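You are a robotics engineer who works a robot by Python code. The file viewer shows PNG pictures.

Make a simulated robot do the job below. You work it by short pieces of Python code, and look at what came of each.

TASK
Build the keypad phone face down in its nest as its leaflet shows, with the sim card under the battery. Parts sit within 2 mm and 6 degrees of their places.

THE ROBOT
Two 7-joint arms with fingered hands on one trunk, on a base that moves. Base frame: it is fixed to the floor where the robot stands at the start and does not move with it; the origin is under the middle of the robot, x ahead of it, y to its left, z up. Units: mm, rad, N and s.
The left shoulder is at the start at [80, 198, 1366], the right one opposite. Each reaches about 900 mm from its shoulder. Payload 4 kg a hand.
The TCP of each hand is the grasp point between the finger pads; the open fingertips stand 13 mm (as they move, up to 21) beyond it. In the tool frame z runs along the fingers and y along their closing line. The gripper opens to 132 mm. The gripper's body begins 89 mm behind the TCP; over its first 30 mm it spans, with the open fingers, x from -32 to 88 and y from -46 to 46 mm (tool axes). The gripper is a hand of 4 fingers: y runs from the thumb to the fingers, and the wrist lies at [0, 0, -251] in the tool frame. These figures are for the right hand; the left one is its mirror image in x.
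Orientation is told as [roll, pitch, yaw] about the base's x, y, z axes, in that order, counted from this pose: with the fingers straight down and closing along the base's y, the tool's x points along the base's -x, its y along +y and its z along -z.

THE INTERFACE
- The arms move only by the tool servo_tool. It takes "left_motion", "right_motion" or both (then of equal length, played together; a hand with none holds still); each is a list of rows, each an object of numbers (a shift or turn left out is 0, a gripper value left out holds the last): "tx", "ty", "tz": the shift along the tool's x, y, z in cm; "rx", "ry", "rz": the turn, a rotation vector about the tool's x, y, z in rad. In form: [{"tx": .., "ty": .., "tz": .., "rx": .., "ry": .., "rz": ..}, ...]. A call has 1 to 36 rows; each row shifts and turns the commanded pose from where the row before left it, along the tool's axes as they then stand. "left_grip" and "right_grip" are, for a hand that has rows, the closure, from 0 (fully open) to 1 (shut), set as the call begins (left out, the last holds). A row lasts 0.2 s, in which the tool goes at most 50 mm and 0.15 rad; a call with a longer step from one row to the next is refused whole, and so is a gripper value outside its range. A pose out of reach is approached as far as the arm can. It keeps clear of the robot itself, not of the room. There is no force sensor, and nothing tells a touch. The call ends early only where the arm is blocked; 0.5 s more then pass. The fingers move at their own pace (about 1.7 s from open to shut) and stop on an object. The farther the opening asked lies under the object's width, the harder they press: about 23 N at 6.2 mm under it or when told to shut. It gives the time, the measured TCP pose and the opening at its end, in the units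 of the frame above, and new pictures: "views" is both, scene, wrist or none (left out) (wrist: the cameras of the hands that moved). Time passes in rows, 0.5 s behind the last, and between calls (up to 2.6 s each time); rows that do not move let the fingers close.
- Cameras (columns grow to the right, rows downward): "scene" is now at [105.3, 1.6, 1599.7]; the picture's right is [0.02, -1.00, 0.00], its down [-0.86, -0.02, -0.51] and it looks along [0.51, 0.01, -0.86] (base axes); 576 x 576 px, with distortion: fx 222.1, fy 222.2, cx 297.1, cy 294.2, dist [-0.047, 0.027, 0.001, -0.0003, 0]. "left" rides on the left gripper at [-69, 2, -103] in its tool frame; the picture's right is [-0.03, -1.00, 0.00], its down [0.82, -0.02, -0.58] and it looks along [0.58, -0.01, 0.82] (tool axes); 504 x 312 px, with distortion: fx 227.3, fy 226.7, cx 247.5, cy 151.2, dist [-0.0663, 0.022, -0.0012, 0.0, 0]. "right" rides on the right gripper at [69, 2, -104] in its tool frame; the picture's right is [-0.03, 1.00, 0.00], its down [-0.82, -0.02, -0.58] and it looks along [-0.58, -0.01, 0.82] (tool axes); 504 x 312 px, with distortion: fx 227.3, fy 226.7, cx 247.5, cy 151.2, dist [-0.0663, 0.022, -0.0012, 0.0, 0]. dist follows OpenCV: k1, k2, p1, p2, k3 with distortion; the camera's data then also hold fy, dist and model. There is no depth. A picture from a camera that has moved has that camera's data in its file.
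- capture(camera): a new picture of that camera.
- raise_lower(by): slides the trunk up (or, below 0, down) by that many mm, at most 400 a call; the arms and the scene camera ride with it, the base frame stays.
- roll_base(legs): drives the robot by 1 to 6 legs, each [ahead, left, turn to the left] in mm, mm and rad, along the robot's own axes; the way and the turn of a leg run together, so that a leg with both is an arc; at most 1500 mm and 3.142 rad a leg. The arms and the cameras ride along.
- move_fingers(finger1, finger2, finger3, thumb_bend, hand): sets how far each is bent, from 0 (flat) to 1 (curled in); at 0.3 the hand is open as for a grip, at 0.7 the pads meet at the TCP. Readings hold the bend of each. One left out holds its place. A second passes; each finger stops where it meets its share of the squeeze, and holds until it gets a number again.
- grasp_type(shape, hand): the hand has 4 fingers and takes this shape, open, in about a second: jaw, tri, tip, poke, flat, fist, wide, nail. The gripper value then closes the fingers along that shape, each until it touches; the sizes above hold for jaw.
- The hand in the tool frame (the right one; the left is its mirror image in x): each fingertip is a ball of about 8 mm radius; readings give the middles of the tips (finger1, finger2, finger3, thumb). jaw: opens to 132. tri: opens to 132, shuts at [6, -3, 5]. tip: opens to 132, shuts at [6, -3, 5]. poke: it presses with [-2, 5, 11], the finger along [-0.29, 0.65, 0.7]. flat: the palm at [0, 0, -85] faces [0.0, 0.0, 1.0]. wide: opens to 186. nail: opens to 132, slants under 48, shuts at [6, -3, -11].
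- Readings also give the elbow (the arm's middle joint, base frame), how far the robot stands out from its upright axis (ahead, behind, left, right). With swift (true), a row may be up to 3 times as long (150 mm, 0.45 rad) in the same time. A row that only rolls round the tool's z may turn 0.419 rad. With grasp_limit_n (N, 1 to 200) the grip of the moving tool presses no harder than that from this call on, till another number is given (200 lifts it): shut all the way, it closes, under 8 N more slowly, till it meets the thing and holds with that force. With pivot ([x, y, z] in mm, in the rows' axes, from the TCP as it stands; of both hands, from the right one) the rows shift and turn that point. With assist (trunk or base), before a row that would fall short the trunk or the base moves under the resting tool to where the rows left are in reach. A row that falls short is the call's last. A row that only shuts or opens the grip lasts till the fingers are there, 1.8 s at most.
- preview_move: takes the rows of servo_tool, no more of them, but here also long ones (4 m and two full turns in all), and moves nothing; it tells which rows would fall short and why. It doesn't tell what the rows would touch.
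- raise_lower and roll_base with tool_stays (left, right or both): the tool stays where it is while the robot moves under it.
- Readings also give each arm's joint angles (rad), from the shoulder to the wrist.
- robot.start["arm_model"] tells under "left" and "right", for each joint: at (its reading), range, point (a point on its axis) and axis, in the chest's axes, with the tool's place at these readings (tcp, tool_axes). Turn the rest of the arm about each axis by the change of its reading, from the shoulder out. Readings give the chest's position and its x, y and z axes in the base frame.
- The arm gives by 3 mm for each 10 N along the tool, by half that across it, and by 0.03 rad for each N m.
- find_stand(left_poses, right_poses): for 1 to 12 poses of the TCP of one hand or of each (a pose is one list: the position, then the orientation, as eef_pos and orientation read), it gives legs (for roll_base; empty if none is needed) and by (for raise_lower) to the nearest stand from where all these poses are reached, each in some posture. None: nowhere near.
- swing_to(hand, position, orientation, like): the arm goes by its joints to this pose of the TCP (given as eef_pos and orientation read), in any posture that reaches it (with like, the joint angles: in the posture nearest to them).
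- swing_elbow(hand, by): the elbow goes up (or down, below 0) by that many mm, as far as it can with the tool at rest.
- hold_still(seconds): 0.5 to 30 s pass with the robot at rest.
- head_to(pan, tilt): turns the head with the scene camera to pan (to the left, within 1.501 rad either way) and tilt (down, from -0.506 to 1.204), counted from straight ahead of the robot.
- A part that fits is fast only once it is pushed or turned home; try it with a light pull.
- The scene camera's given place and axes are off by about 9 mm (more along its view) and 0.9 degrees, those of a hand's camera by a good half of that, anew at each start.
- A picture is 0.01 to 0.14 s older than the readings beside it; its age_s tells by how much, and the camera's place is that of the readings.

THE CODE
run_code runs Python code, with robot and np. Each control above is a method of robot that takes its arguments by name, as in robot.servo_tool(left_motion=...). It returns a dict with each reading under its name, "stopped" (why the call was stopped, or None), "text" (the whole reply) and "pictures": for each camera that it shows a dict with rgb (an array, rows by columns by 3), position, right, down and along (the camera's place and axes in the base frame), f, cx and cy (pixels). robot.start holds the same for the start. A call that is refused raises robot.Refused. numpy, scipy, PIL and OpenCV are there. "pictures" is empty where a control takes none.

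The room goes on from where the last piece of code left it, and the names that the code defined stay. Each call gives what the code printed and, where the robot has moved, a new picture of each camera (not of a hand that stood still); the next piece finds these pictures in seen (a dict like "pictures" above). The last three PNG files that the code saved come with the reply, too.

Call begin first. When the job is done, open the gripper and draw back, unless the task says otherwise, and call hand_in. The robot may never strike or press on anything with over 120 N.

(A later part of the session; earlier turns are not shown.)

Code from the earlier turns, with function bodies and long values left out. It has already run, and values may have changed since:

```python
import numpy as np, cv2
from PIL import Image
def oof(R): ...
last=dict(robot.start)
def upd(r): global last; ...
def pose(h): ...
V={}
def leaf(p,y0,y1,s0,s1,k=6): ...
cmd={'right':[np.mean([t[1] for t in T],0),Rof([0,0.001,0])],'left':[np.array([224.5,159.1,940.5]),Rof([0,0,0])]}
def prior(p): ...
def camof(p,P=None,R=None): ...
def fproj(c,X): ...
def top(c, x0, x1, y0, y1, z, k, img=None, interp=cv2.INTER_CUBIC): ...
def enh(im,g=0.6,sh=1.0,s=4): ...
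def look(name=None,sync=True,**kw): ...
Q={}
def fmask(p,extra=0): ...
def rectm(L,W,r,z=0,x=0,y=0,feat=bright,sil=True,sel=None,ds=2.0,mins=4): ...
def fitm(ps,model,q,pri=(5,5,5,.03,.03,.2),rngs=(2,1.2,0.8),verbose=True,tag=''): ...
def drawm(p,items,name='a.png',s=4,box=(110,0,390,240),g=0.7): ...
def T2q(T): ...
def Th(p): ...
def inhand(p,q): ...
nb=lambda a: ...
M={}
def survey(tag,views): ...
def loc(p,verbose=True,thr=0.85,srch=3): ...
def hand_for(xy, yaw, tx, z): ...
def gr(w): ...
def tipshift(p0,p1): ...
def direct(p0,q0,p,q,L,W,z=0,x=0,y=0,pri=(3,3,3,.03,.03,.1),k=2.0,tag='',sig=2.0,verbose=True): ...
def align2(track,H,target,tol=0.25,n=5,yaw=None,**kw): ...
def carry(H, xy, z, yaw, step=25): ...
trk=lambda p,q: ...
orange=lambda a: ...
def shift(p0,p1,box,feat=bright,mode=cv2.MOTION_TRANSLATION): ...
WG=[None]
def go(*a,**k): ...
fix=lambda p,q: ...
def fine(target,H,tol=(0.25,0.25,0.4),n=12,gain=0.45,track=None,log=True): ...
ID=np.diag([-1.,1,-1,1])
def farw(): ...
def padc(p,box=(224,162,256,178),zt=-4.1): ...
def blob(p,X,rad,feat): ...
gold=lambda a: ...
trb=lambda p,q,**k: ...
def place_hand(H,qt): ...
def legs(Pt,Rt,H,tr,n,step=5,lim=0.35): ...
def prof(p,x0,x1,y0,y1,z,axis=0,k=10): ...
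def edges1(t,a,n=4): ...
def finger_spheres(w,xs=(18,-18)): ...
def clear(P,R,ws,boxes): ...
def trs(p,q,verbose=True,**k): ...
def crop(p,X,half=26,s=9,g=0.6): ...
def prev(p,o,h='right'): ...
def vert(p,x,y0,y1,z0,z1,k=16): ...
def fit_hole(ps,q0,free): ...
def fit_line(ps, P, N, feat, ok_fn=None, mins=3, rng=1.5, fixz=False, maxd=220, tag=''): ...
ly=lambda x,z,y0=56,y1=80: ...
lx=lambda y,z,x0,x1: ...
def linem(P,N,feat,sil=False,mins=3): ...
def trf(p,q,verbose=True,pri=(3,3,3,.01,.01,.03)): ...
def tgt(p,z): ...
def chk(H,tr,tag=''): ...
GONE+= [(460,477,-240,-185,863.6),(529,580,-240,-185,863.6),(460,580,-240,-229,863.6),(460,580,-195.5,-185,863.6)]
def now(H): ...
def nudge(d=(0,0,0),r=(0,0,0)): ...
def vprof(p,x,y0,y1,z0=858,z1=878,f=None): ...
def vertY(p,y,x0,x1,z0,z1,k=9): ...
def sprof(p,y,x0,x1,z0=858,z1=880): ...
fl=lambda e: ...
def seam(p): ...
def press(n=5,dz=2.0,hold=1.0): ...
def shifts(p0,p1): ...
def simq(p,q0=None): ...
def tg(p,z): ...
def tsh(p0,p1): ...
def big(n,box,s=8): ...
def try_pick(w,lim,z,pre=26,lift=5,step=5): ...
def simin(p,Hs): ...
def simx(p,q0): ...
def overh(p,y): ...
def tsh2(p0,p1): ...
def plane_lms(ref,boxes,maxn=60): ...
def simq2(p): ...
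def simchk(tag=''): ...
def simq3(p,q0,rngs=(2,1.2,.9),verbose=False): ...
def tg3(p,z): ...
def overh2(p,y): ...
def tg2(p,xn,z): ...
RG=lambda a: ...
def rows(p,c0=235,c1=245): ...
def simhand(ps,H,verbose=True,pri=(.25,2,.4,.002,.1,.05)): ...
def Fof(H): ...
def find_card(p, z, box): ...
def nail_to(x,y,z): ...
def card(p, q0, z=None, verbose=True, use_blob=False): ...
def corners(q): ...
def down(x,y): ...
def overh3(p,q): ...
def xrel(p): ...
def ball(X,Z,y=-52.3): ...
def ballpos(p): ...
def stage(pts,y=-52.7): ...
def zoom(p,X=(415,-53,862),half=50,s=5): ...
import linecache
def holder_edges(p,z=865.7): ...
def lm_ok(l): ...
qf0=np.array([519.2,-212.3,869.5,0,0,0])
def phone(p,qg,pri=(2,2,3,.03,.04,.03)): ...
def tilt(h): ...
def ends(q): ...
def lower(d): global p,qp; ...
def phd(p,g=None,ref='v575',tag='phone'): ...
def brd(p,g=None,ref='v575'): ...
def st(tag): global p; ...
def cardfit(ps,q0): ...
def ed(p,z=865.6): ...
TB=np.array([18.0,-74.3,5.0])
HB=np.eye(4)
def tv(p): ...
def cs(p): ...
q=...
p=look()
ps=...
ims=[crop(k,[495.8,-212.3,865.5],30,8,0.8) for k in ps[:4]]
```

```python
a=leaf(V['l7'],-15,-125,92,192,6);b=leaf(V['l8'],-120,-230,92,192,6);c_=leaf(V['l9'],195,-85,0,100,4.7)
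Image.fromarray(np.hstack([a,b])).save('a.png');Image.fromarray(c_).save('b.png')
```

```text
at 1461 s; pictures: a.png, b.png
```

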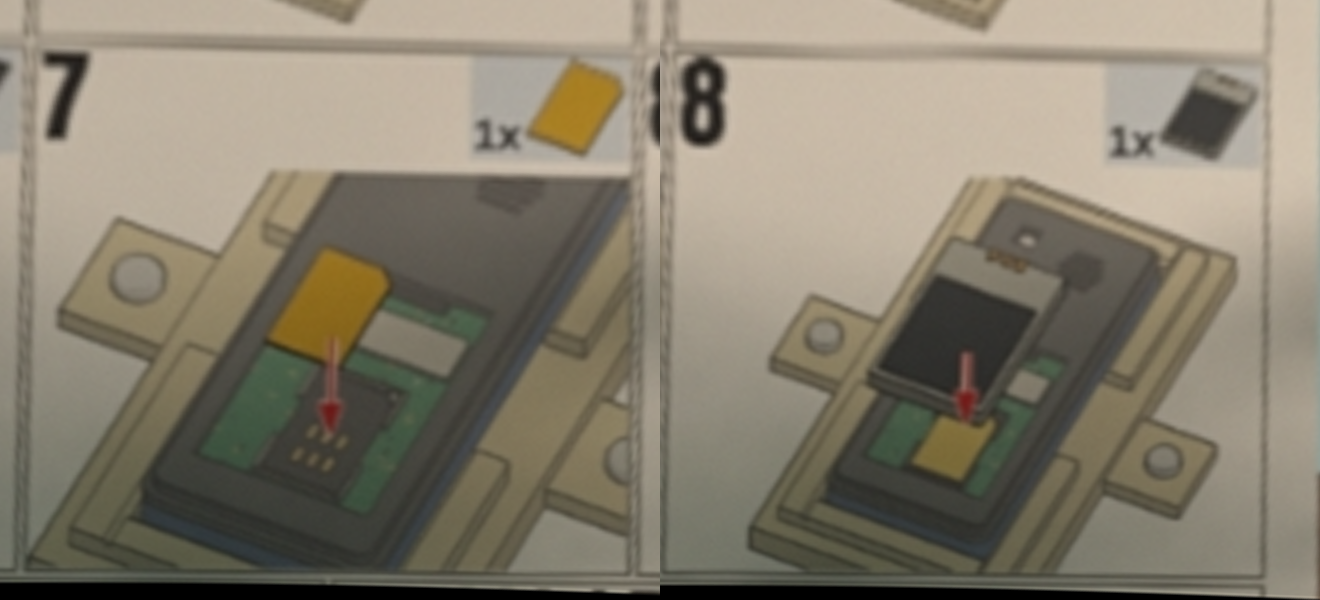

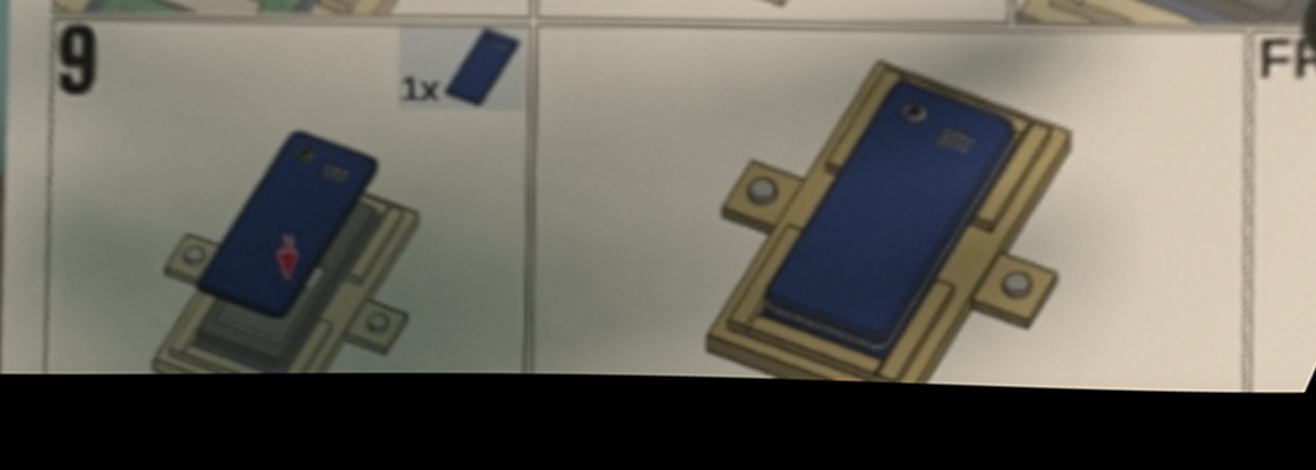

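```python
qf=fitm(ps,M['frame'],qf0+[1,0,0,0,0,0],pri=(1,1,1,.01,.01,.01),rngs=(1.0,.7),tag='frame now')
qf_old=fitm([V['fc%d'%i] for i in range(4)],M['frame'],qf0,pri=(1,1,1,.01,.01,.01),rngs=(1.0,.7),tag='frame before')
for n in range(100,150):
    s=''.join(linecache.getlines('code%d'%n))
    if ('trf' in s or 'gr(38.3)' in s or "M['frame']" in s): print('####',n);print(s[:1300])
```

```text
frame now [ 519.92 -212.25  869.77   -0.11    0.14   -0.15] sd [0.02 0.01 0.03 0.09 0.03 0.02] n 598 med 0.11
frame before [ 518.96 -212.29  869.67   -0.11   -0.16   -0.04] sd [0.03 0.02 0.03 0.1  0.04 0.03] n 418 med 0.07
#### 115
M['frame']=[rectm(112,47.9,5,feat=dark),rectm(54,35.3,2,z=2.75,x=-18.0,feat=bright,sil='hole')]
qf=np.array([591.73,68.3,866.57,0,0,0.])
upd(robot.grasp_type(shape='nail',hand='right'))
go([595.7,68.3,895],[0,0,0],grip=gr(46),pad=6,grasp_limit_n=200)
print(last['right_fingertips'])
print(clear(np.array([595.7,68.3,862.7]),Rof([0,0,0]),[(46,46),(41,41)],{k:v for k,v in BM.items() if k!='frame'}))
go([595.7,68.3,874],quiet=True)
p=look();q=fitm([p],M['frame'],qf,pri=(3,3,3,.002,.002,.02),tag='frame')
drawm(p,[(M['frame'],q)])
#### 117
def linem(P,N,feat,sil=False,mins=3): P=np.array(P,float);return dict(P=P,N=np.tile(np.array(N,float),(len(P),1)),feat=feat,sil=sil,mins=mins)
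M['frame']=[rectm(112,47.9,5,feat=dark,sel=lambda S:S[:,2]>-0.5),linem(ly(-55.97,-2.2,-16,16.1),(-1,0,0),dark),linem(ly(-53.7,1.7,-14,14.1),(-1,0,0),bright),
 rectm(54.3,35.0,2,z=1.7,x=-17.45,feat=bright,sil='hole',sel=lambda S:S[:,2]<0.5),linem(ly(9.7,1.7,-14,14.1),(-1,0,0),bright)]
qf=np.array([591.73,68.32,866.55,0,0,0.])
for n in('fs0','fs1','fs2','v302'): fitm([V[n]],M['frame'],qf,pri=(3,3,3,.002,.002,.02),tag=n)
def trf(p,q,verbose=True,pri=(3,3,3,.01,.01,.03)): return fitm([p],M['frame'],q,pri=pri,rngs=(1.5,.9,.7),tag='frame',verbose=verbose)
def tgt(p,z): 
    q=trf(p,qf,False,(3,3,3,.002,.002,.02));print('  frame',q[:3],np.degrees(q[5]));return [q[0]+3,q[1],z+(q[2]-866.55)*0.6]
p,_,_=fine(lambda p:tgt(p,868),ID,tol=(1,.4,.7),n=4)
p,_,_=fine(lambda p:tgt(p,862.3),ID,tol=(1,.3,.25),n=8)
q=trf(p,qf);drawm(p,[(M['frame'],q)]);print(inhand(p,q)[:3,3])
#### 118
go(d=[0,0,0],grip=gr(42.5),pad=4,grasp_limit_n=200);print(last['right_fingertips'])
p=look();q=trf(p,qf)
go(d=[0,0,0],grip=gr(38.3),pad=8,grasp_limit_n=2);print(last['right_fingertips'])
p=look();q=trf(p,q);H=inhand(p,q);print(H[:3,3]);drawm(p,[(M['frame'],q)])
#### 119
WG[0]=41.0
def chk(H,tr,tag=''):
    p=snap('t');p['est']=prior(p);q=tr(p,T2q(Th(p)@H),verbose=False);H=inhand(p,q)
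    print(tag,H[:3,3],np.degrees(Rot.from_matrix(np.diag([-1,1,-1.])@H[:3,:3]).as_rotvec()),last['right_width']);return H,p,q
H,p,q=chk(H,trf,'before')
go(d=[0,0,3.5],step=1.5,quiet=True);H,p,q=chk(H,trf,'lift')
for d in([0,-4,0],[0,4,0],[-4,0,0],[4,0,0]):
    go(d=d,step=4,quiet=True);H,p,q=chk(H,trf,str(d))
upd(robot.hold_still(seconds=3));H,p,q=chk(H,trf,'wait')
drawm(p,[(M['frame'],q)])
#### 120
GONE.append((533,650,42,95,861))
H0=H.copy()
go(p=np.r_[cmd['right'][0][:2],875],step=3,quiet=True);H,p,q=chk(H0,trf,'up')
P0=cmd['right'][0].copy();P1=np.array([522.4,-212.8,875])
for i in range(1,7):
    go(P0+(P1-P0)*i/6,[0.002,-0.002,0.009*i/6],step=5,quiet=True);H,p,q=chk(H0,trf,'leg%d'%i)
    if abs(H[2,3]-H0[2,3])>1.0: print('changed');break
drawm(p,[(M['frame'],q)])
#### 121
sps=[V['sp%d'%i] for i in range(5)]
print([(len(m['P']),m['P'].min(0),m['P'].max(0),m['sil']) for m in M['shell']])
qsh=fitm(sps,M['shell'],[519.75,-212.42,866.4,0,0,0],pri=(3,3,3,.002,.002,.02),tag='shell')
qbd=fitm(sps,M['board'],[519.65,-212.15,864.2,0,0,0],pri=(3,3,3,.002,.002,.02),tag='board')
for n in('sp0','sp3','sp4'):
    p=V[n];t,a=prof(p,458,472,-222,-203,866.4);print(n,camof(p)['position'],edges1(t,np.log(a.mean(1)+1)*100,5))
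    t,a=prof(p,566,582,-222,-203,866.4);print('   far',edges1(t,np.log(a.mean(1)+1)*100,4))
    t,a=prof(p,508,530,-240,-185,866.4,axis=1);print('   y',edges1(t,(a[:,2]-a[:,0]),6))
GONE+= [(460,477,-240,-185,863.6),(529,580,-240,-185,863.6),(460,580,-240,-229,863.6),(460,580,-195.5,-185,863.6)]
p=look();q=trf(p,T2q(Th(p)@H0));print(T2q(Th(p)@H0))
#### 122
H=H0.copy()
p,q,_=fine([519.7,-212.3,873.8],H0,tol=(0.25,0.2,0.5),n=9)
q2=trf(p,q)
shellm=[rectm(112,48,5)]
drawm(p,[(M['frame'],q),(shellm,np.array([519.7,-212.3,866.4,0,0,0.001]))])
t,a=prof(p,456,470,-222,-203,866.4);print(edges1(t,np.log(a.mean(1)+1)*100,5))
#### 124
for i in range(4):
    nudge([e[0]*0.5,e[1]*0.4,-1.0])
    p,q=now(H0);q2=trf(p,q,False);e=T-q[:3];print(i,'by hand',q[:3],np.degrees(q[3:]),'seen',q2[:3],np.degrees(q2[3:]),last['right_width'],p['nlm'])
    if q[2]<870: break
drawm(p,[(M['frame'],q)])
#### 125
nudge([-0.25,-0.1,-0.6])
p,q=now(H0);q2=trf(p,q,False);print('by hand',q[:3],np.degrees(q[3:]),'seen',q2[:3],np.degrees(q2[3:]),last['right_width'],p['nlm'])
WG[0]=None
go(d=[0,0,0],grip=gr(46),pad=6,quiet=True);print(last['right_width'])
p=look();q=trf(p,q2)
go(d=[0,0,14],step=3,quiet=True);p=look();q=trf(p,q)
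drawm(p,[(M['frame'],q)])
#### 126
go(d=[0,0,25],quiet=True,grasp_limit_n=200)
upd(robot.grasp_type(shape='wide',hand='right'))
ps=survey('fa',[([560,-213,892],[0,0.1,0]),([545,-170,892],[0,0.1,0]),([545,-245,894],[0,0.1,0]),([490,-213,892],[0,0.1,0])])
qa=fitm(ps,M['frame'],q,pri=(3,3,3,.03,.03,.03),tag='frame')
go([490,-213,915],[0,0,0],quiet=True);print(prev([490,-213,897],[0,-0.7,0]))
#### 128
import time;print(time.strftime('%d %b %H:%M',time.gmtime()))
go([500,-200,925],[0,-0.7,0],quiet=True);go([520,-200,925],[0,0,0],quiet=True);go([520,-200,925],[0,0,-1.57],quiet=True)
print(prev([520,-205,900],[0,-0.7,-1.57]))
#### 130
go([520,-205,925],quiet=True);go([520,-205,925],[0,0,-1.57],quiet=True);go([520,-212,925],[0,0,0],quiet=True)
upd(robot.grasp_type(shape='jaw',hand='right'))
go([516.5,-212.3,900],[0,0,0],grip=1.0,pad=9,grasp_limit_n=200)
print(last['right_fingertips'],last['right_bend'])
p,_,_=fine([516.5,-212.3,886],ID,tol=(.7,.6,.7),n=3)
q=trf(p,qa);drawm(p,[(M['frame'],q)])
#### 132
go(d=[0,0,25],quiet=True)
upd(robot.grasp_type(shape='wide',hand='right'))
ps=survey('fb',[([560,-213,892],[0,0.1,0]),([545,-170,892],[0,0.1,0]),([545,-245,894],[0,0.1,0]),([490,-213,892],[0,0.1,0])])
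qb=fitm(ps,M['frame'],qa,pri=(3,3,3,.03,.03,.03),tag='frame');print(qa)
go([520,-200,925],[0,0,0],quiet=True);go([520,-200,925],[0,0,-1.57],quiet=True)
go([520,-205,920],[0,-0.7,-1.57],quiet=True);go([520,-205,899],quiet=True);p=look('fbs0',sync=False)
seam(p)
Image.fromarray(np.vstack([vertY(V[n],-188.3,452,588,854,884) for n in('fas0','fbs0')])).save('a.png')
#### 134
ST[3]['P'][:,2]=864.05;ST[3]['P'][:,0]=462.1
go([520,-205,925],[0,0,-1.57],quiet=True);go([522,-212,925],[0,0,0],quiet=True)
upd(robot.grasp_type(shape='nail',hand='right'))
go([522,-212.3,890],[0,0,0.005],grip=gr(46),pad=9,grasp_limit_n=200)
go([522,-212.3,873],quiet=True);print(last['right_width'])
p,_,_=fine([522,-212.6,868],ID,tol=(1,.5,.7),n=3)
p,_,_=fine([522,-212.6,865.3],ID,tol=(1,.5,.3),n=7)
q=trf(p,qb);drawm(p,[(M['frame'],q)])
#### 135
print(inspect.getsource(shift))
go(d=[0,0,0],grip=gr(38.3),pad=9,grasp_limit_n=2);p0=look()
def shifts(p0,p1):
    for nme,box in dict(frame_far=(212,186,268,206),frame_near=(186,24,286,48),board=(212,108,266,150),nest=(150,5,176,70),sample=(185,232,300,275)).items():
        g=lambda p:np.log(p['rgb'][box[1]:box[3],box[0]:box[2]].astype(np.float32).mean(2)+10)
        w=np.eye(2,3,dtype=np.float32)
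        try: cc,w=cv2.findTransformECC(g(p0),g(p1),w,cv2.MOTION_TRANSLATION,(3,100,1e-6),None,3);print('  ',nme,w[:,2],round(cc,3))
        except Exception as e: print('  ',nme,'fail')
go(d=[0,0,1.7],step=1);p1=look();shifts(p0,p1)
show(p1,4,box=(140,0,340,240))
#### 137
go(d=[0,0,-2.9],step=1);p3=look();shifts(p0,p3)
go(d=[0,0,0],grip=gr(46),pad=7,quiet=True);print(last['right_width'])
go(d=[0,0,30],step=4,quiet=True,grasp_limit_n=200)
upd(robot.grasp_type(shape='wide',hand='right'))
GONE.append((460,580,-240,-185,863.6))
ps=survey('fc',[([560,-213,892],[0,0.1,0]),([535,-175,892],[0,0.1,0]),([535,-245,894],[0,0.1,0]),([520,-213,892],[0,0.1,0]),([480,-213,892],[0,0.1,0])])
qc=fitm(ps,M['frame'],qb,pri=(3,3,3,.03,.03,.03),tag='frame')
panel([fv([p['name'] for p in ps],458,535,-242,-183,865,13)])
at 1461 s; pictures: none, as the robot has not moved
```

```python
go([480,-150,975],[0,0,0],quiet=True)
upd(robot.raise_lower(by=-55));upd(robot.hold_still(seconds=0.5))
cmd['right']=list(pose('right'));cmd['left']=list(pose('left'));print(last['chest position'],cmd['right'][0],cmd['left'][0])
go([470,0,915],[0,0.05,0],quiet=True)
print(prev([467,142,863],[0,0,0])[:200])
ps=survey('ba',[([470,142,892],[0,0.05,0]),([430,142,890],[0,0.0,0]),([490,110,892],[0,0.05,0]),([490,165,892],[0,0.05,0])])
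ims=[crop(k,[467.75,142.2,865],60,4,0.8) for k in ps[:4]]
Image.fromarray(np.vstack([np.hstack(ims[:2]),np.hstack(ims[2:])])).save('a.png')
print(Q['batt'],Q['cover'],list(M.keys()))
```

```text
[0.9, -0.6, 1258.1] [ 480.4 -149.4  919.8] [235.5 151.5 806.1]
every row is in reach
right fingertips at the last pose, as now bent (base frame): [[449.0, 243.0, 875.0], [485.0, 245.0, 876.0], [484.0, 41.0, 875.0], [448.0, 41.0, 877.0]]
loc ba0 (28, 15) med 0.16 0.07 P [468.96 141.68 891.93] o [-0.0009, 0.0491, -0.0004] dr [ 0.37 -0.58 -0.47] sd [0.1  0.05 0.17]
loc ba1 (25, 11) med 0.22 0.05 P [429.56 141.02 890.09] o [0.0, 0.0007, -0.0017] dr [ 0.48 -0.58  0.28] sd [0.2  0.07 0.22]
loc ba2 (31, 15) med 0.15 0.05 P [489.91 108.95 892.62] o [-0.0051, 0.0476, -0.0022] dr [-0.21 -0.49  0.27] sd [0.07 0.05 0.14]
loc ba3 (27, 15) med 0.22 0.06 P [489.63 164.99 892.03] o [-0.0057, 0.0471, -0.0026] dr [ 0.49 -0.49  0.37] sd [0.08 0.06 0.19]
{'x': np.float64(467.7499190437607), 'y': np.float64(142.19954334707137), 'z': np.float64(867.4933653750422), 'yaw': np.float64(-0.0007024699933374772), 'L': np.float64(52.75062894310919), 'W': np.float64(33.80054244416454), '_n': 193, '_e': np.float64(0.061787632222033456)} {'x': np.float64(584.4763004109944), 'y': np.float64(141.68952255042112), 'z': np.float64(863.1038954474238), 'yaw': np.float64(-0.06671578454280425), 'L': np.float64(111.72077739061405), 'W': np.float64(47.57058705471224), '_n': 274, '_e': np.float64(0.09950242973079121)} ['shell', 'keypad', 'disp', 'hole', 'keypad2', 'ear', 'pads', 'board', 'boardL', 'spk', 'ring', 'frame', 'sim', 'simh', 'holder', 'simL', 'card']
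at 1474 s; pictures: scene, right, left, a.png
```

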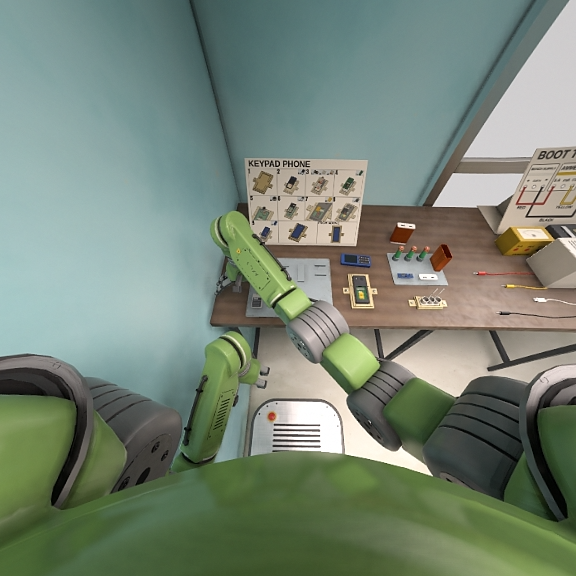

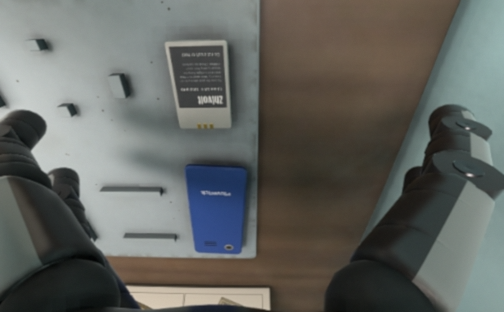

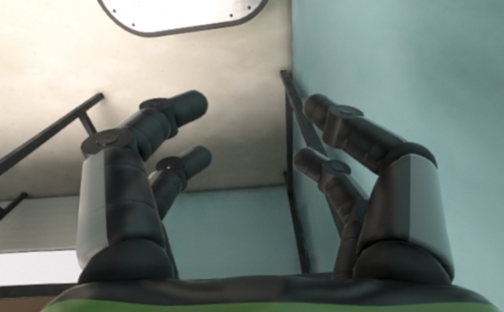

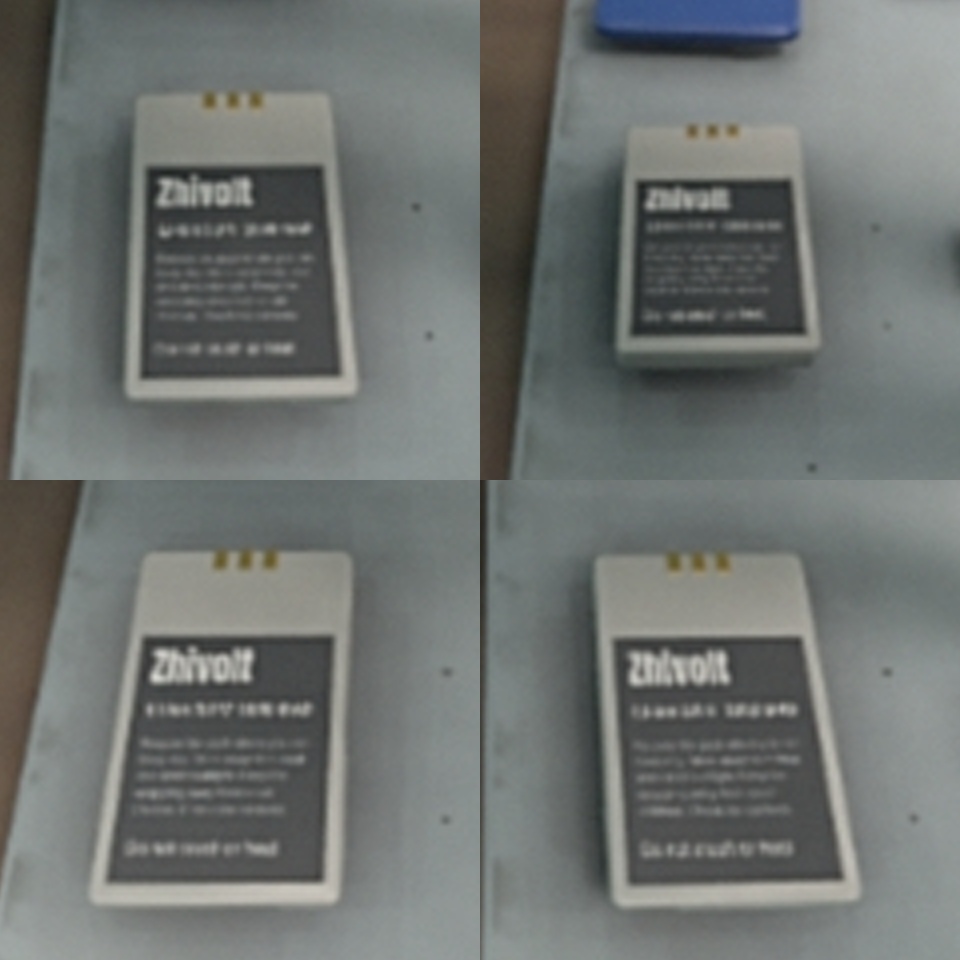

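```python
go([470,142,900],[0,0,0],quiet=True)
L_=lambda a:np.log(RG(a)+10)*100
for k in ps:
    t,g=prof(k,432,502,132,137,867.5);print(k['name'],'x',fl(edges1(t,L_(g),9)))
    t,g=prof(k,446,449,118,166,867.5,axis=1);print('     y near',fl(edges1(t,L_(g),6)))
    t,g=prof(k,484,490,118,166,867.5,axis=1);print('     y far',fl(edges1(t,L_(g),4)))
```

```text
ba0 x [(479.5, -55), (478.9, -45), (469.1, 50), (467.1, -48), (454.2, 27), (449.3, 35), (447.6, -35), (444.1, 73), (441.1, -41)]
     y near [(159.3, 58), (156.9, -79), (141.2, 28), (134.4, -26), (127.7, 67), (125.3, -36)]
     y far [(162.6, -8), (162.2, -8), (159.3, 32), (125.2, -23)]
ba1 x [(479.0, -55), (469.0, 33), (467.0, -32), (460.0, -20), (449.3, 27), (447.1, -26), (444.4, 71), (441.2, -32), (440.6, -32)]
     y near [(159.8, 57), (159.4, 58), (156.7, -66), (127.9, 62), (127.5, 64), (125.4, -31)]
     y far [(163.0, -4), (162.5, -4), (159.1, 19), (125.1, -12)]
ba2 x [(494.2, 34), (479.3, -69), (468.9, 60), (467.1, -52), (466.9, -52), (449.2, 37), (447.5, -36), (444.1, 97), (441.2, -48)]
     y near [(159.2, 39), (157.1, -66), (142.4, -23), (134.1, -30), (127.7, 71), (125.2, -37)]
     y far [(159.2, 24), (124.8, -38), (121.3, 6), (120.9, 6)]
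ba3 x [(479.5, -75), (469.0, 53), (466.9, -56), (461.2, 34), (460.0, -31), (449.2, 35), (447.5, -32), (444.0, 87), (441.0, -32)]
     y near [(159.8, 76), (159.5, 74), (157.1, -64), (133.9, -29), (127.6, 67), (125.4, -41)]
     y far [(163.5, -13), (161.3, -6), (159.6, 48), (125.2, -38)]
at 1475 s; pictures: scene, right
```

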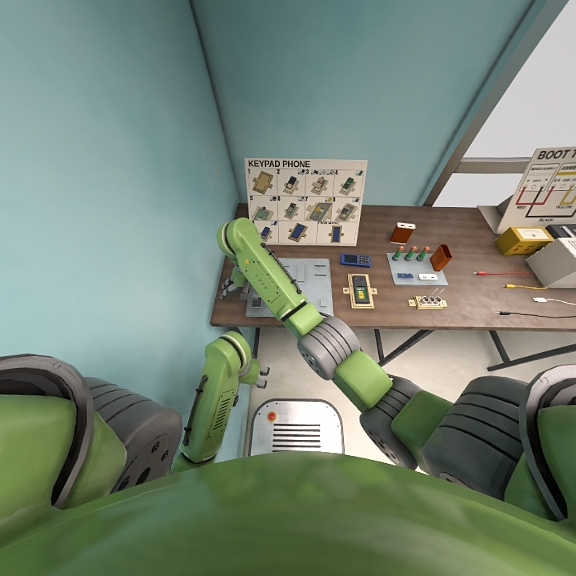

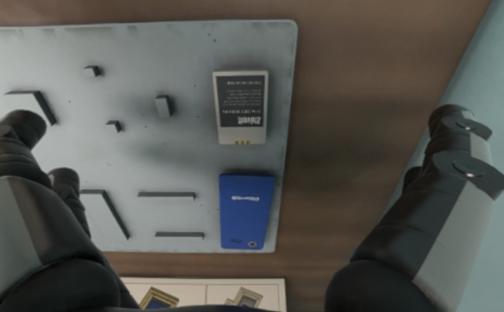

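```python
M['batt']=[rectm(35.2,29.3,0.5,x=-6.0,feat=lambda a:-RG(a),sil=False,ds=1.5),rectm(53.05,34,2,feat=RG,sil=False,ds=2.0)]
def trb(p,q,verbose=True,pri=(3,3,3,.02,.02,.03)): return fitm([p],M['batt'],q,pri=pri,rngs=(1.2,.8,.7),tag='batt',verbose=verbose)
qbt=fitm(ps,M['batt'],[467.7,142.25,867.5,0,0,0],pri=(3,3,3,.02,.02,.03),rngs=(1.0,.7),tag='batt')
upd(robot.grasp_type(shape='nail',hand='right'))
go([467.7,142.25,890],[0,0,0],grip=gr(32.5),pad=9,grasp_limit_n=200)
print(last['right_fingertips'])
go([467.7,142.25,874],quiet=True,step=8)
def tgb(p,z):
    q=trb(p,qbt,False,(3,3,3,.002,.002,.02));print('  batt',q[:3],np.degrees(q[5]),'hand o',np.round(oof(p['est'][1])*1000));return [q[0],q[1],z+(q[2]-qbt[2])*0.6]
p,_,_=fine(lambda p:tgb(p,869),ID,tol=(1,.4,.7),n=4)
q=trb(p,qbt);drawm(p,[(M['batt'],q)])
```

```text
batt [467.66 142.3  867.5   -0.4    0.18  -0.16] sd [0.02 0.01 0.04 0.14 0.06 0.04] n 655 med 0.15
r cmd [467.7  142.25 890.  ] err [-0.1  -0.25  0.5 ] mrad [ 1. -1. -2.] w 33.7
[[18.2, 24.2, -10.7], [-18.7, 24.9, -11.2], [-18.8, -25.1, -10.4], [18.7, -24.7, -11.3]]
  batt [467.44 142.36 868.02] -0.011664125255841677 hand o [-1.  0. -2.]
0 err [-0.8  -0.31 -5.38]  33.7
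  batt [467.4  142.32 867.99] 0.00780565960880978 hand o [ 0. -0. -2.]
1 err [-0.69 -0.06 -0.3 ] cmd [-0.36 -0.14 -4.58] got [-0.16 -0.29 -5.1 ] 33.7
part [468.08 142.38 869.59] [ 0.01 -0.   -0.11] hand [468.08 142.38 869.59] nlm (22, 11)
batt [467.11 142.34 868.45   0.14   1.07  -0.06] sd [0.08 0.02 0.13 0.25 0.13 0.08] n 144 med 0.13
at 1482 s; pictures: scene, right, a.png
```

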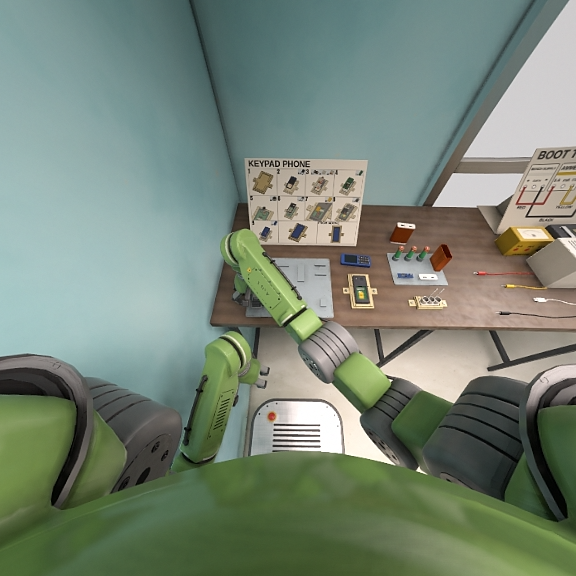

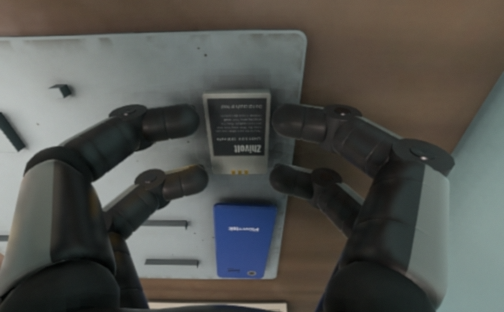

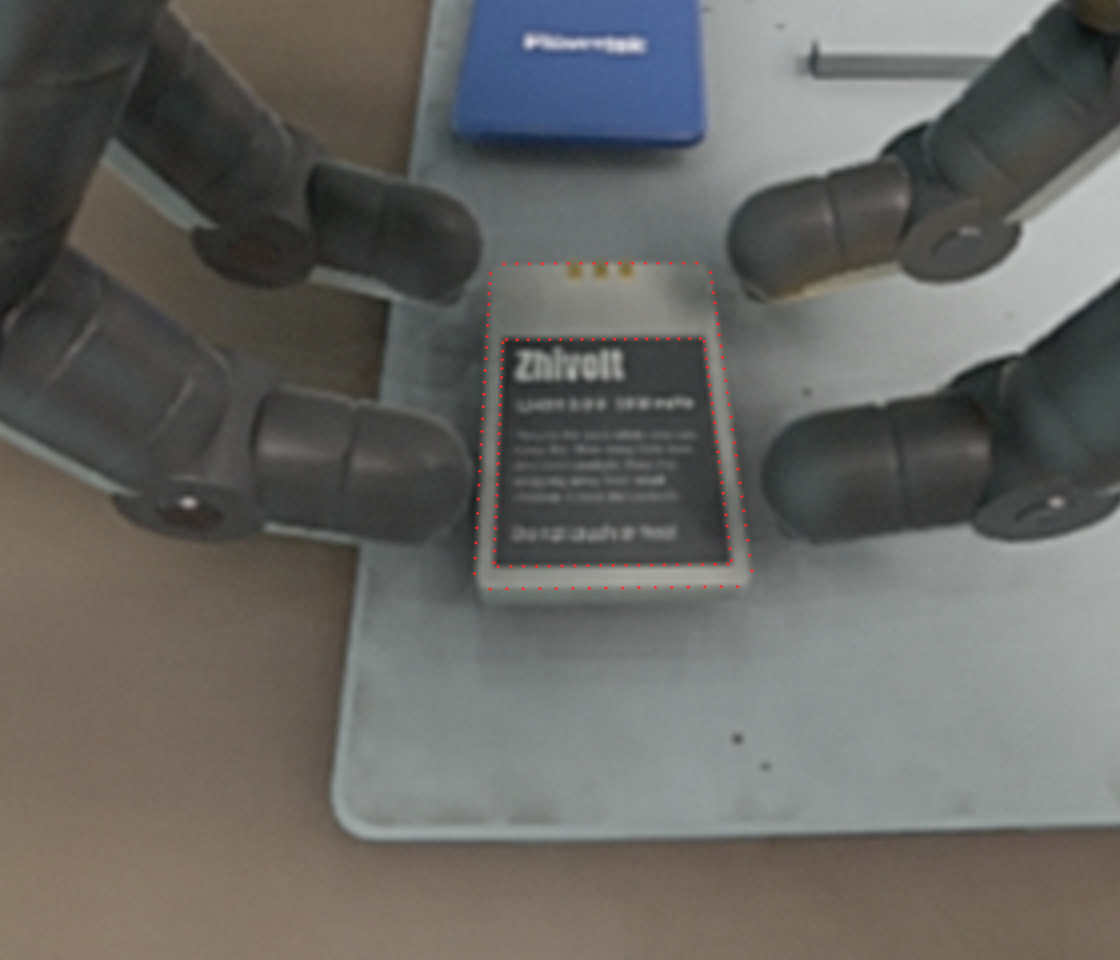

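```python
def tgb(p,z):
    q=trb(p,qbt,False,(3,3,.05,.002,.002,.02));print('  batt',q[:3],np.degrees(q[5]),'hand o',np.round(oof(p['est'][1])*1000),'dr',p['est'][0]-prior(p)[0]);return [q[0],q[1],z]
p,_,_=fine(lambda p:tgb(p,863.0),ID,tol=(1,.35,.25),n=9)
pb=p;qb_=trb(p,qbt,True,(3,3,.05,.002,.002,.02));print(inhand(p,qb_)[:3,3],last['right_fingertips'])
drawm(p,[(M['batt'],qb_)])
```

```text
batt [467.65 142.28 867.55] 0.12908046042240223 hand o [ 0. -0. -2.] dr [ 0.45  0.32 -0.48]
0 err [-0.43 -0.1  -6.61]  33.7
  batt [467.58 142.27 867.56] 0.11127085552865838 hand o [-0. -0. -3.] dr [ 0.58  0.16 -0.07]
1 err [ 0.27  0.15 -1.56] cmd [ 0.    0.   -5.62] got [-0.78 -0.26 -5.04] 33.7
  batt [467.65 142.27 867.56] 0.2611692500619026 hand o [-1.  0. -2.] dr [ 0.23 -0.57 -0.02]
2 err [0.4  0.32 0.29] cmd [ 0.    0.   -1.33] got [-0.06 -0.17 -1.86] 33.7
  batt [467.66 142.28 867.56] 0.23539997366733909 hand o [-1.  0. -2.] dr [ 0.25 -0.58 -0.05]
3 err [0.39 0.33 0.32] cmd [0.   0.15 0.13] got [ 0.02  0.   -0.03] 33.7
  batt [467.67 142.27 867.55] 0.2379518162884002 hand o [-1.  0. -2.] dr [ 0.26 -0.62 -0.08]
4 err [0.4  0.31 0.3 ] cmd [0.   0.15 0.14] got [0.   0.01 0.02] 33.7
  batt [467.66 142.27 867.55] 0.2238587678697737 hand o [-1.  0. -2.] dr [ 0.27 -0.62 -0.08]
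5 err [0.38 0.31 0.3 ] cmd [0.   0.14 0.14] got [ 0.01  0.   -0.  ] 33.7
  batt [467.64 142.27 867.55] 0.23661530737877137 hand o [-1.  0. -2.] dr [ 0.25 -0.62 -0.09]
6 err [0.38 0.31 0.31] cmd [0.   0.14 0.14] got [-0.02 -0.   -0.  ] 33.7
  batt [467.65 142.26 867.55] 0.23485872437254685 hand o [-1.  0. -2.] dr [ 0.23 -0.57 -0.07]
7 err [0.41 0.31 0.29] cmd [0.   0.14 0.14] got [-0.02  0.    0.01] 33.7
  batt [467.65 142.3  867.58] 0.09242407039906879 hand o [ 0. -0. -2.] dr [ 0.32  0.26 -0.9 ]
8 err [ 0.54 -0.5   0.  ] cmd [0.   0.14 0.13] got [-0.14  0.84  0.29] 33.7
part [467.11 142.8  863.  ] [ 0.01 -0.   -0.14] hand [467.11 142.8  863.  ] nlm (23, 10)
batt [467.65 142.3  867.58  -0.36   0.11   0.09] sd [0.04 0.02 0.05 0.11 0.07 0.11] n 128 med 0.18
[-0.55 -0.5  -4.58] [[18.2, 24.2, -10.7], [-18.7, 24.9, -11.2], [-18.8, -25.1, -10.4], [18.7, -24.7, -11.3]]
at 1489 s; pictures: scene, right, a.png
```

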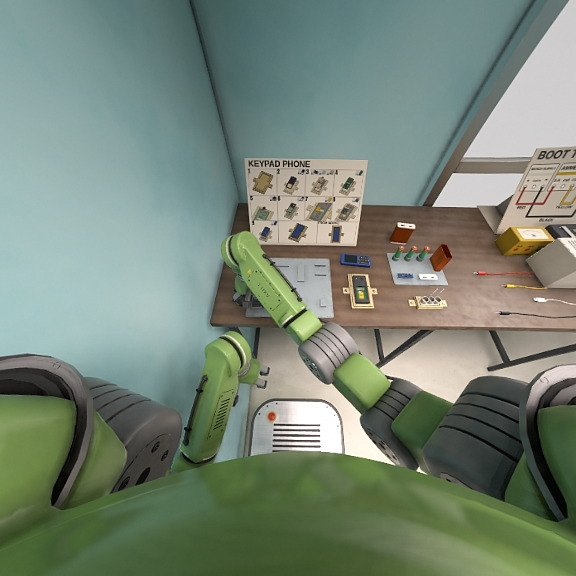

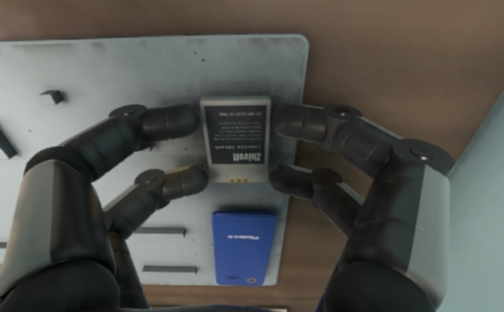

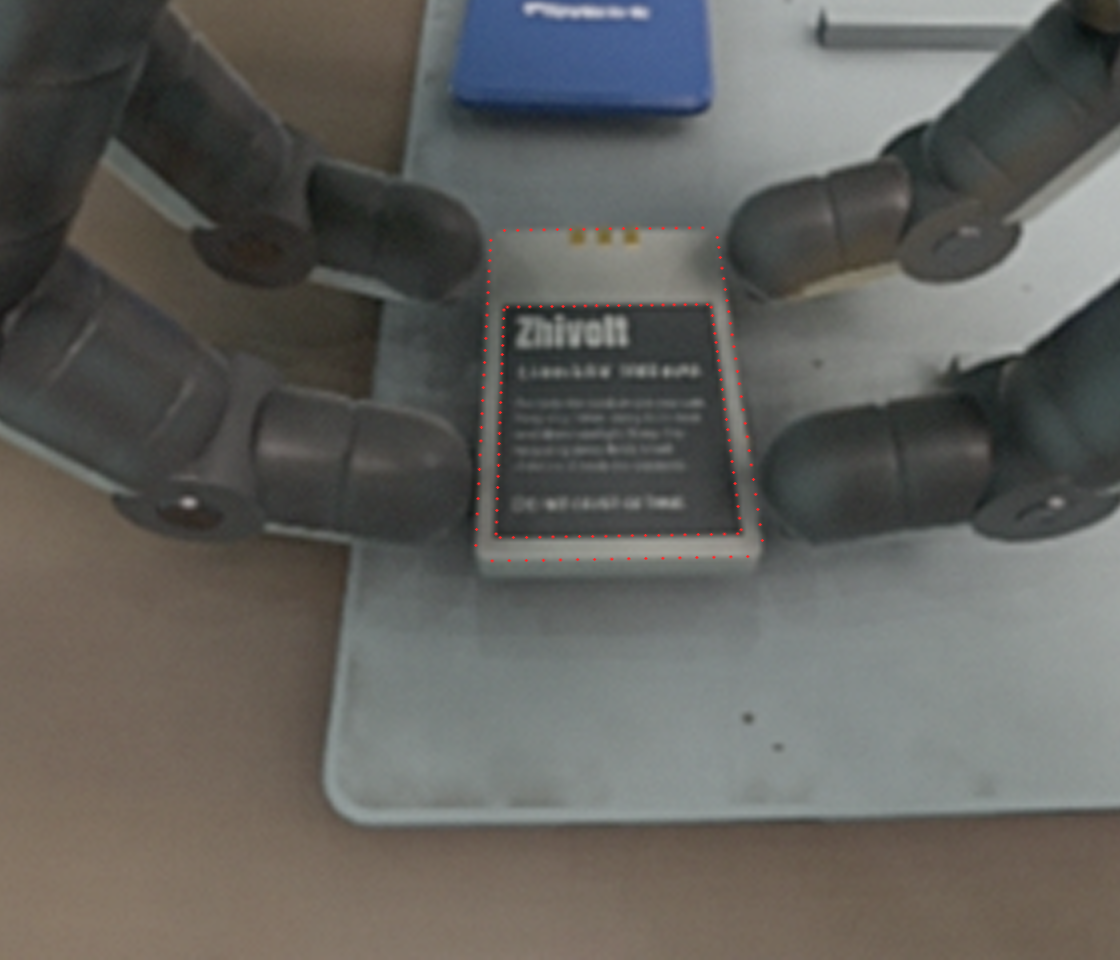

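```python
GONE.append((436,499,120,164,856))
qb_[2:5]=[867.5,0,0]
def trd(p,q,verbose=True):
    if p['shape']!='wide': fmask(p)
    return direct(pb,qb_,p,q,48,31,x=-1,pri=(3,3,3,.03,.03,.05),tag='batt',verbose=verbose)
go(d=[0,0,0],grip=gr(29.3),pad=4,grasp_limit_n=200);print(last['right_fingertips'])
go(d=[0,0,0],grip=gr(25.2),pad=9,grasp_limit_n=2);print(last['right_fingertips'])
p=look();q=trd(p,qb_);H=inhand(p,q);print(H[:3,3]);WG[0]=last['right_width']
H,p,q=chk(H,trd,'before')
go(d=[0,0,3.5],step=1.5,quiet=True);H,p,q=chk(H,trd,'lift')
for d in([0,-4,0],[0,4,0],[-4,0,0],[4,0,0]):
    go(d=d,step=4,quiet=True);H,p,q=chk(H,trd,str(d))
upd(robot.hold_still(seconds=3));H,p,q=chk(H,trd,'wait')
drawm(p,[(M['batt'],q)])
```

```text
r cmd [467.11 142.8  863.  ] err [-0.51  0.5   1.3 ] mrad [ 1. -1.  0.] w 30.1
[[18.3, 22.8, -10.7], [-17.8, 23.8, -10.0], [-17.6, -23.2, -9.6], [18.0, -24.7, -10.9]]
r cmd [467.11 142.8  863.  ] err [-0.41  0.5   1.5 ] mrad [ 1. -1.  0.] w 28.0
[[18.6, 22.1, -10.8], [-17.4, 21.6, -11.7], [-18.2, -21.7, -10.9], [17.8, -22.2, -10.7]]
loc v630 (2, 10) med 0.21 0.08 P [466.7  142.45 863.66] o [0.0003, -0.0002, -0.0023] dr [-0.23  0.12 -0.63] sd [0.44 0.11 0.32]
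batt [467.13 142.46 867.84   0.52   0.18   0.24] ncc 0.984 sd [0.14 0.03 0.21 0.34 0.24 0.17]
[-0.42  0.01 -4.18]
before [-0.43  0.   -4.17] [0.55 0.18 0.4 ] 28.0
lift [-0.42 -0.01 -4.12] [0.58 0.14 0.35] 28.0
[0, -4, 0] [-0.44 -0.01 -4.1 ] [0.57 0.12 0.37] 28.0
[0, 4, 0] [-0.42 -0.   -4.12] [0.59 0.14 0.37] 28.0
[-4, 0, 0] [-0.44 -0.01 -4.09] [0.56 0.1  0.33] 28.0
[4, 0, 0] [-0.43 -0.01 -4.1 ] [0.58 0.12 0.36] 28.0
wait [-0.43 -0.01 -4.1 ] [0.56 0.12 0.34] 28.0
at 1503 s; pictures: scene, right, a.png
```

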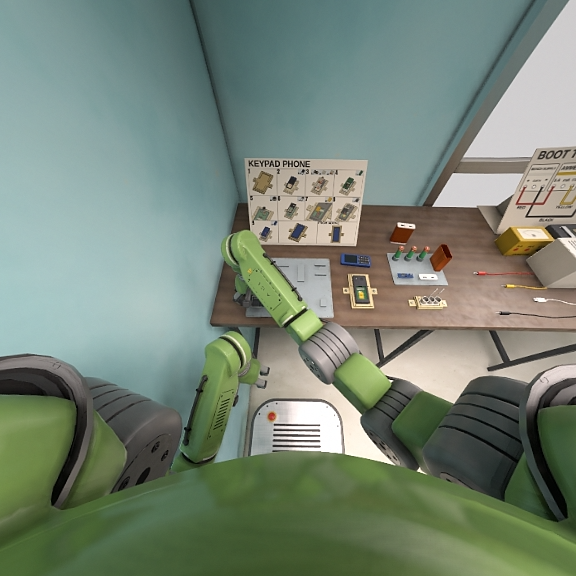

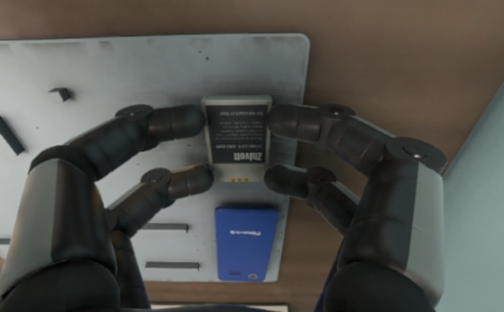

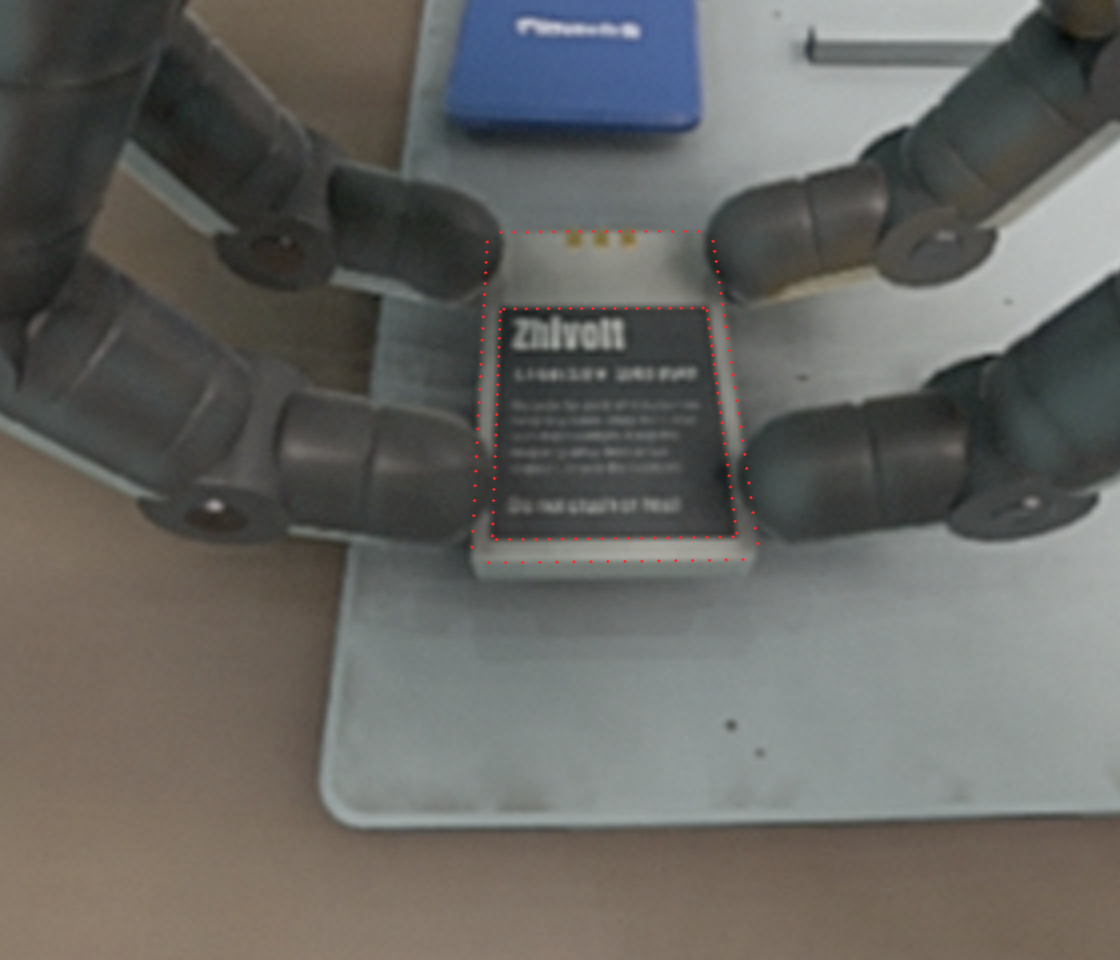

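```python
H0=H.copy()
go(p=np.r_[cmd['right'][0][:2],870],step=3,quiet=True);H,p,q=chk(H0,trd,'up')
for i,P in enumerate([[472,85,870],[480,25,870],[488,-35,870],[494,-95,872],[499,-150,877],[502,-212.2,877.5]]):
    go(P,[0.0,0.0,-0.004],step=5,quiet=True);H,p,q=chk(H0,trd,'leg%d'%i)
    if abs(H[2,3]-H0[2,3])>0.45: print('changed');break
p=look();q=trd(p,T2q(Th(p)@H));drawm(p,[(M['batt'],q),(M['frame'],qf)])
```

```text
up [-0.45 -0.01 -4.07] [0.57 0.09 0.35] 28.0
leg0 [-0.41 -0.   -4.13] [0.62 0.19 0.37] 28.0
leg1 [-0.42 -0.01 -4.12] [0.7  0.13 0.39] 28.0
leg2 [-0.36 -0.03 -4.24] [0.55 0.26 0.27] 28.0
leg3 [-0.41 -0.03 -4.17] [0.47 0.15 0.28] 28.0
leg4 [-0.48 -0.02 -4.07] [0.29 0.02 0.23] 28.0
leg5 [-0.37 -0.02 -4.24] [0.38 0.22 0.28] 28.0
loc v631 (16, 72) med 0.44 0.14 P [ 500.78 -213.03  877.2 ] o [0.0005, 0.0004, -0.0012] dr [ 0.37 -0.05 -0.42] sd [0.05 0.04 0.1 ]
batt [ 501.16 -213.05  881.44    0.42    0.26    0.22] ncc 0.980 sd [0.13 0.03 0.2  0.33 0.24 0.17]
at 1525 s; pictures: scene, right, a.png
```

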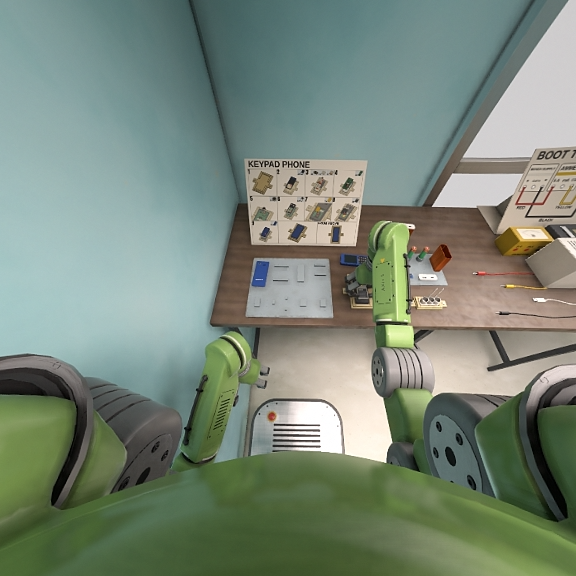

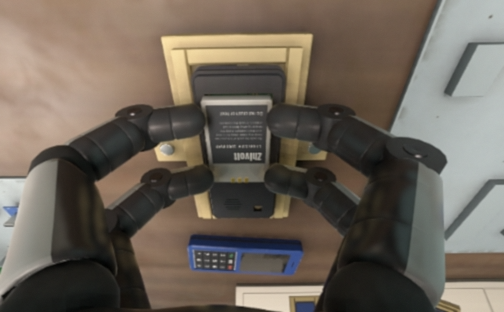

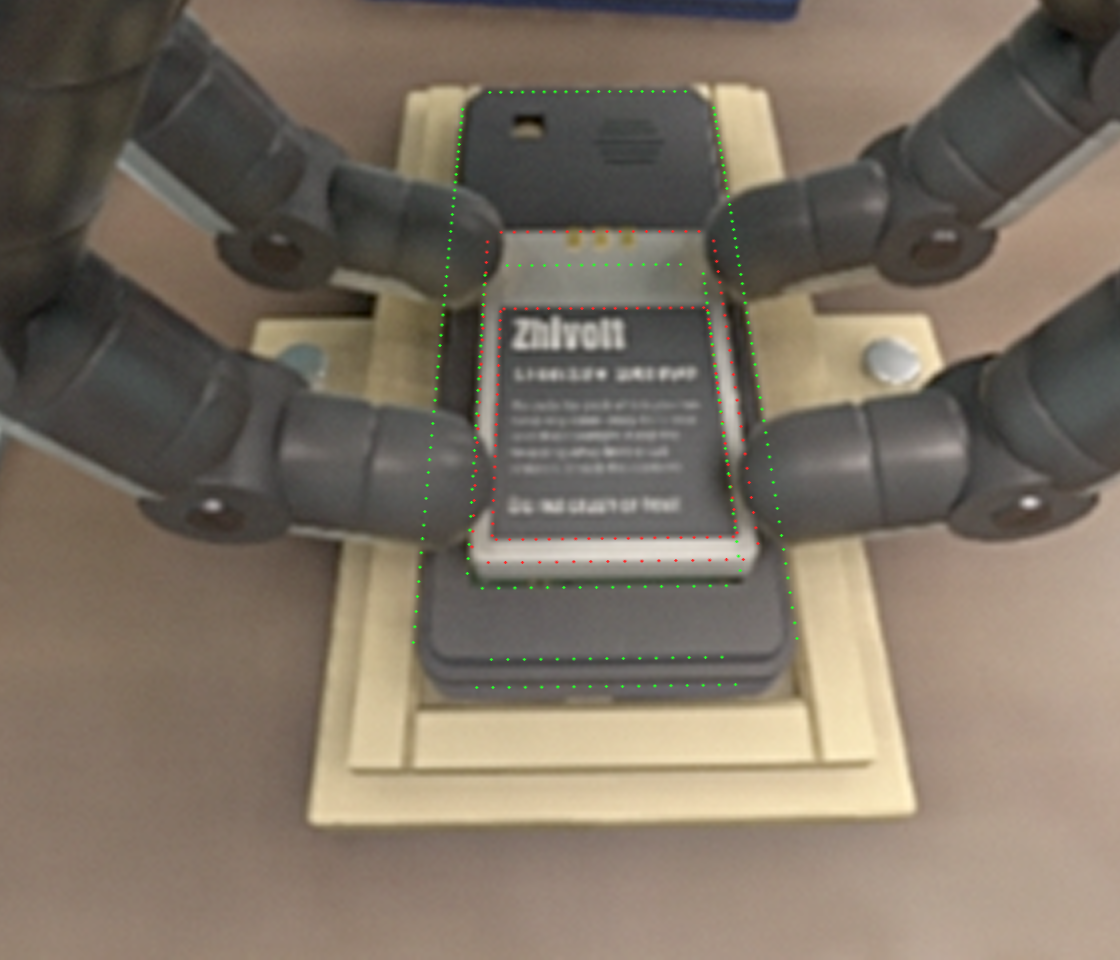

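```python
Hb=inhand(p,q);Hb[:3,3]=(Hb[:3,3]+H0[:3,3])/2
TBt=np.array([qf[0]-17.45,qf[1]+0.045,878.2])
nudge([0,0,0],[-0.004,-0.002,-0.006])
p,q,_=fine(TBt,Hb,tol=(.28,.22,.45),n=12)
q2=trd(p,q);print(TBt)
t,g=prof(p,456,484,-222,-203,871.45);print(fl(edges1(t,L_(g),7)))
drawm(p,[(M['batt'],q),(M['frame'],qf)],s=8,box=(175,55,305,195))
```

```text
0 err [ 1.11  1.27 -4.12]  28.0
1 err [ 0.64 -0.13  0.34] cmd [ 0.5   1.08 -3.5 ] got [ 0.46  1.4  -4.46] 28.0
2 err [ 0.63 -0.13  0.32] cmd [ 0.29 -0.06  0.15] got [ 0.01 -0.    0.02] 28.0
3 err [-0.12 -0.01 -0.09] cmd [0.28 0.   0.14] got [ 0.75 -0.12  0.41] 28.0
part [ 502.59 -212.19  878.29] [ 0.12  0.13 -0.1 ] hand [ 502.2  -212.2   874.12] nlm (15, 73)
batt [ 502.55 -212.2   878.33    0.1     0.04   -0.05] ncc 0.981 sd [0.13 0.03 0.2  0.33 0.24 0.17]
[ 502.47 -212.2   878.2 ]
[(482.1, 79), (478.9, -56), (476.8, -53), (466.5, -49), (465.5, 52), (463.9, -33), (460.3, 69)]
at 1529 s; pictures: scene, right, a.png
```

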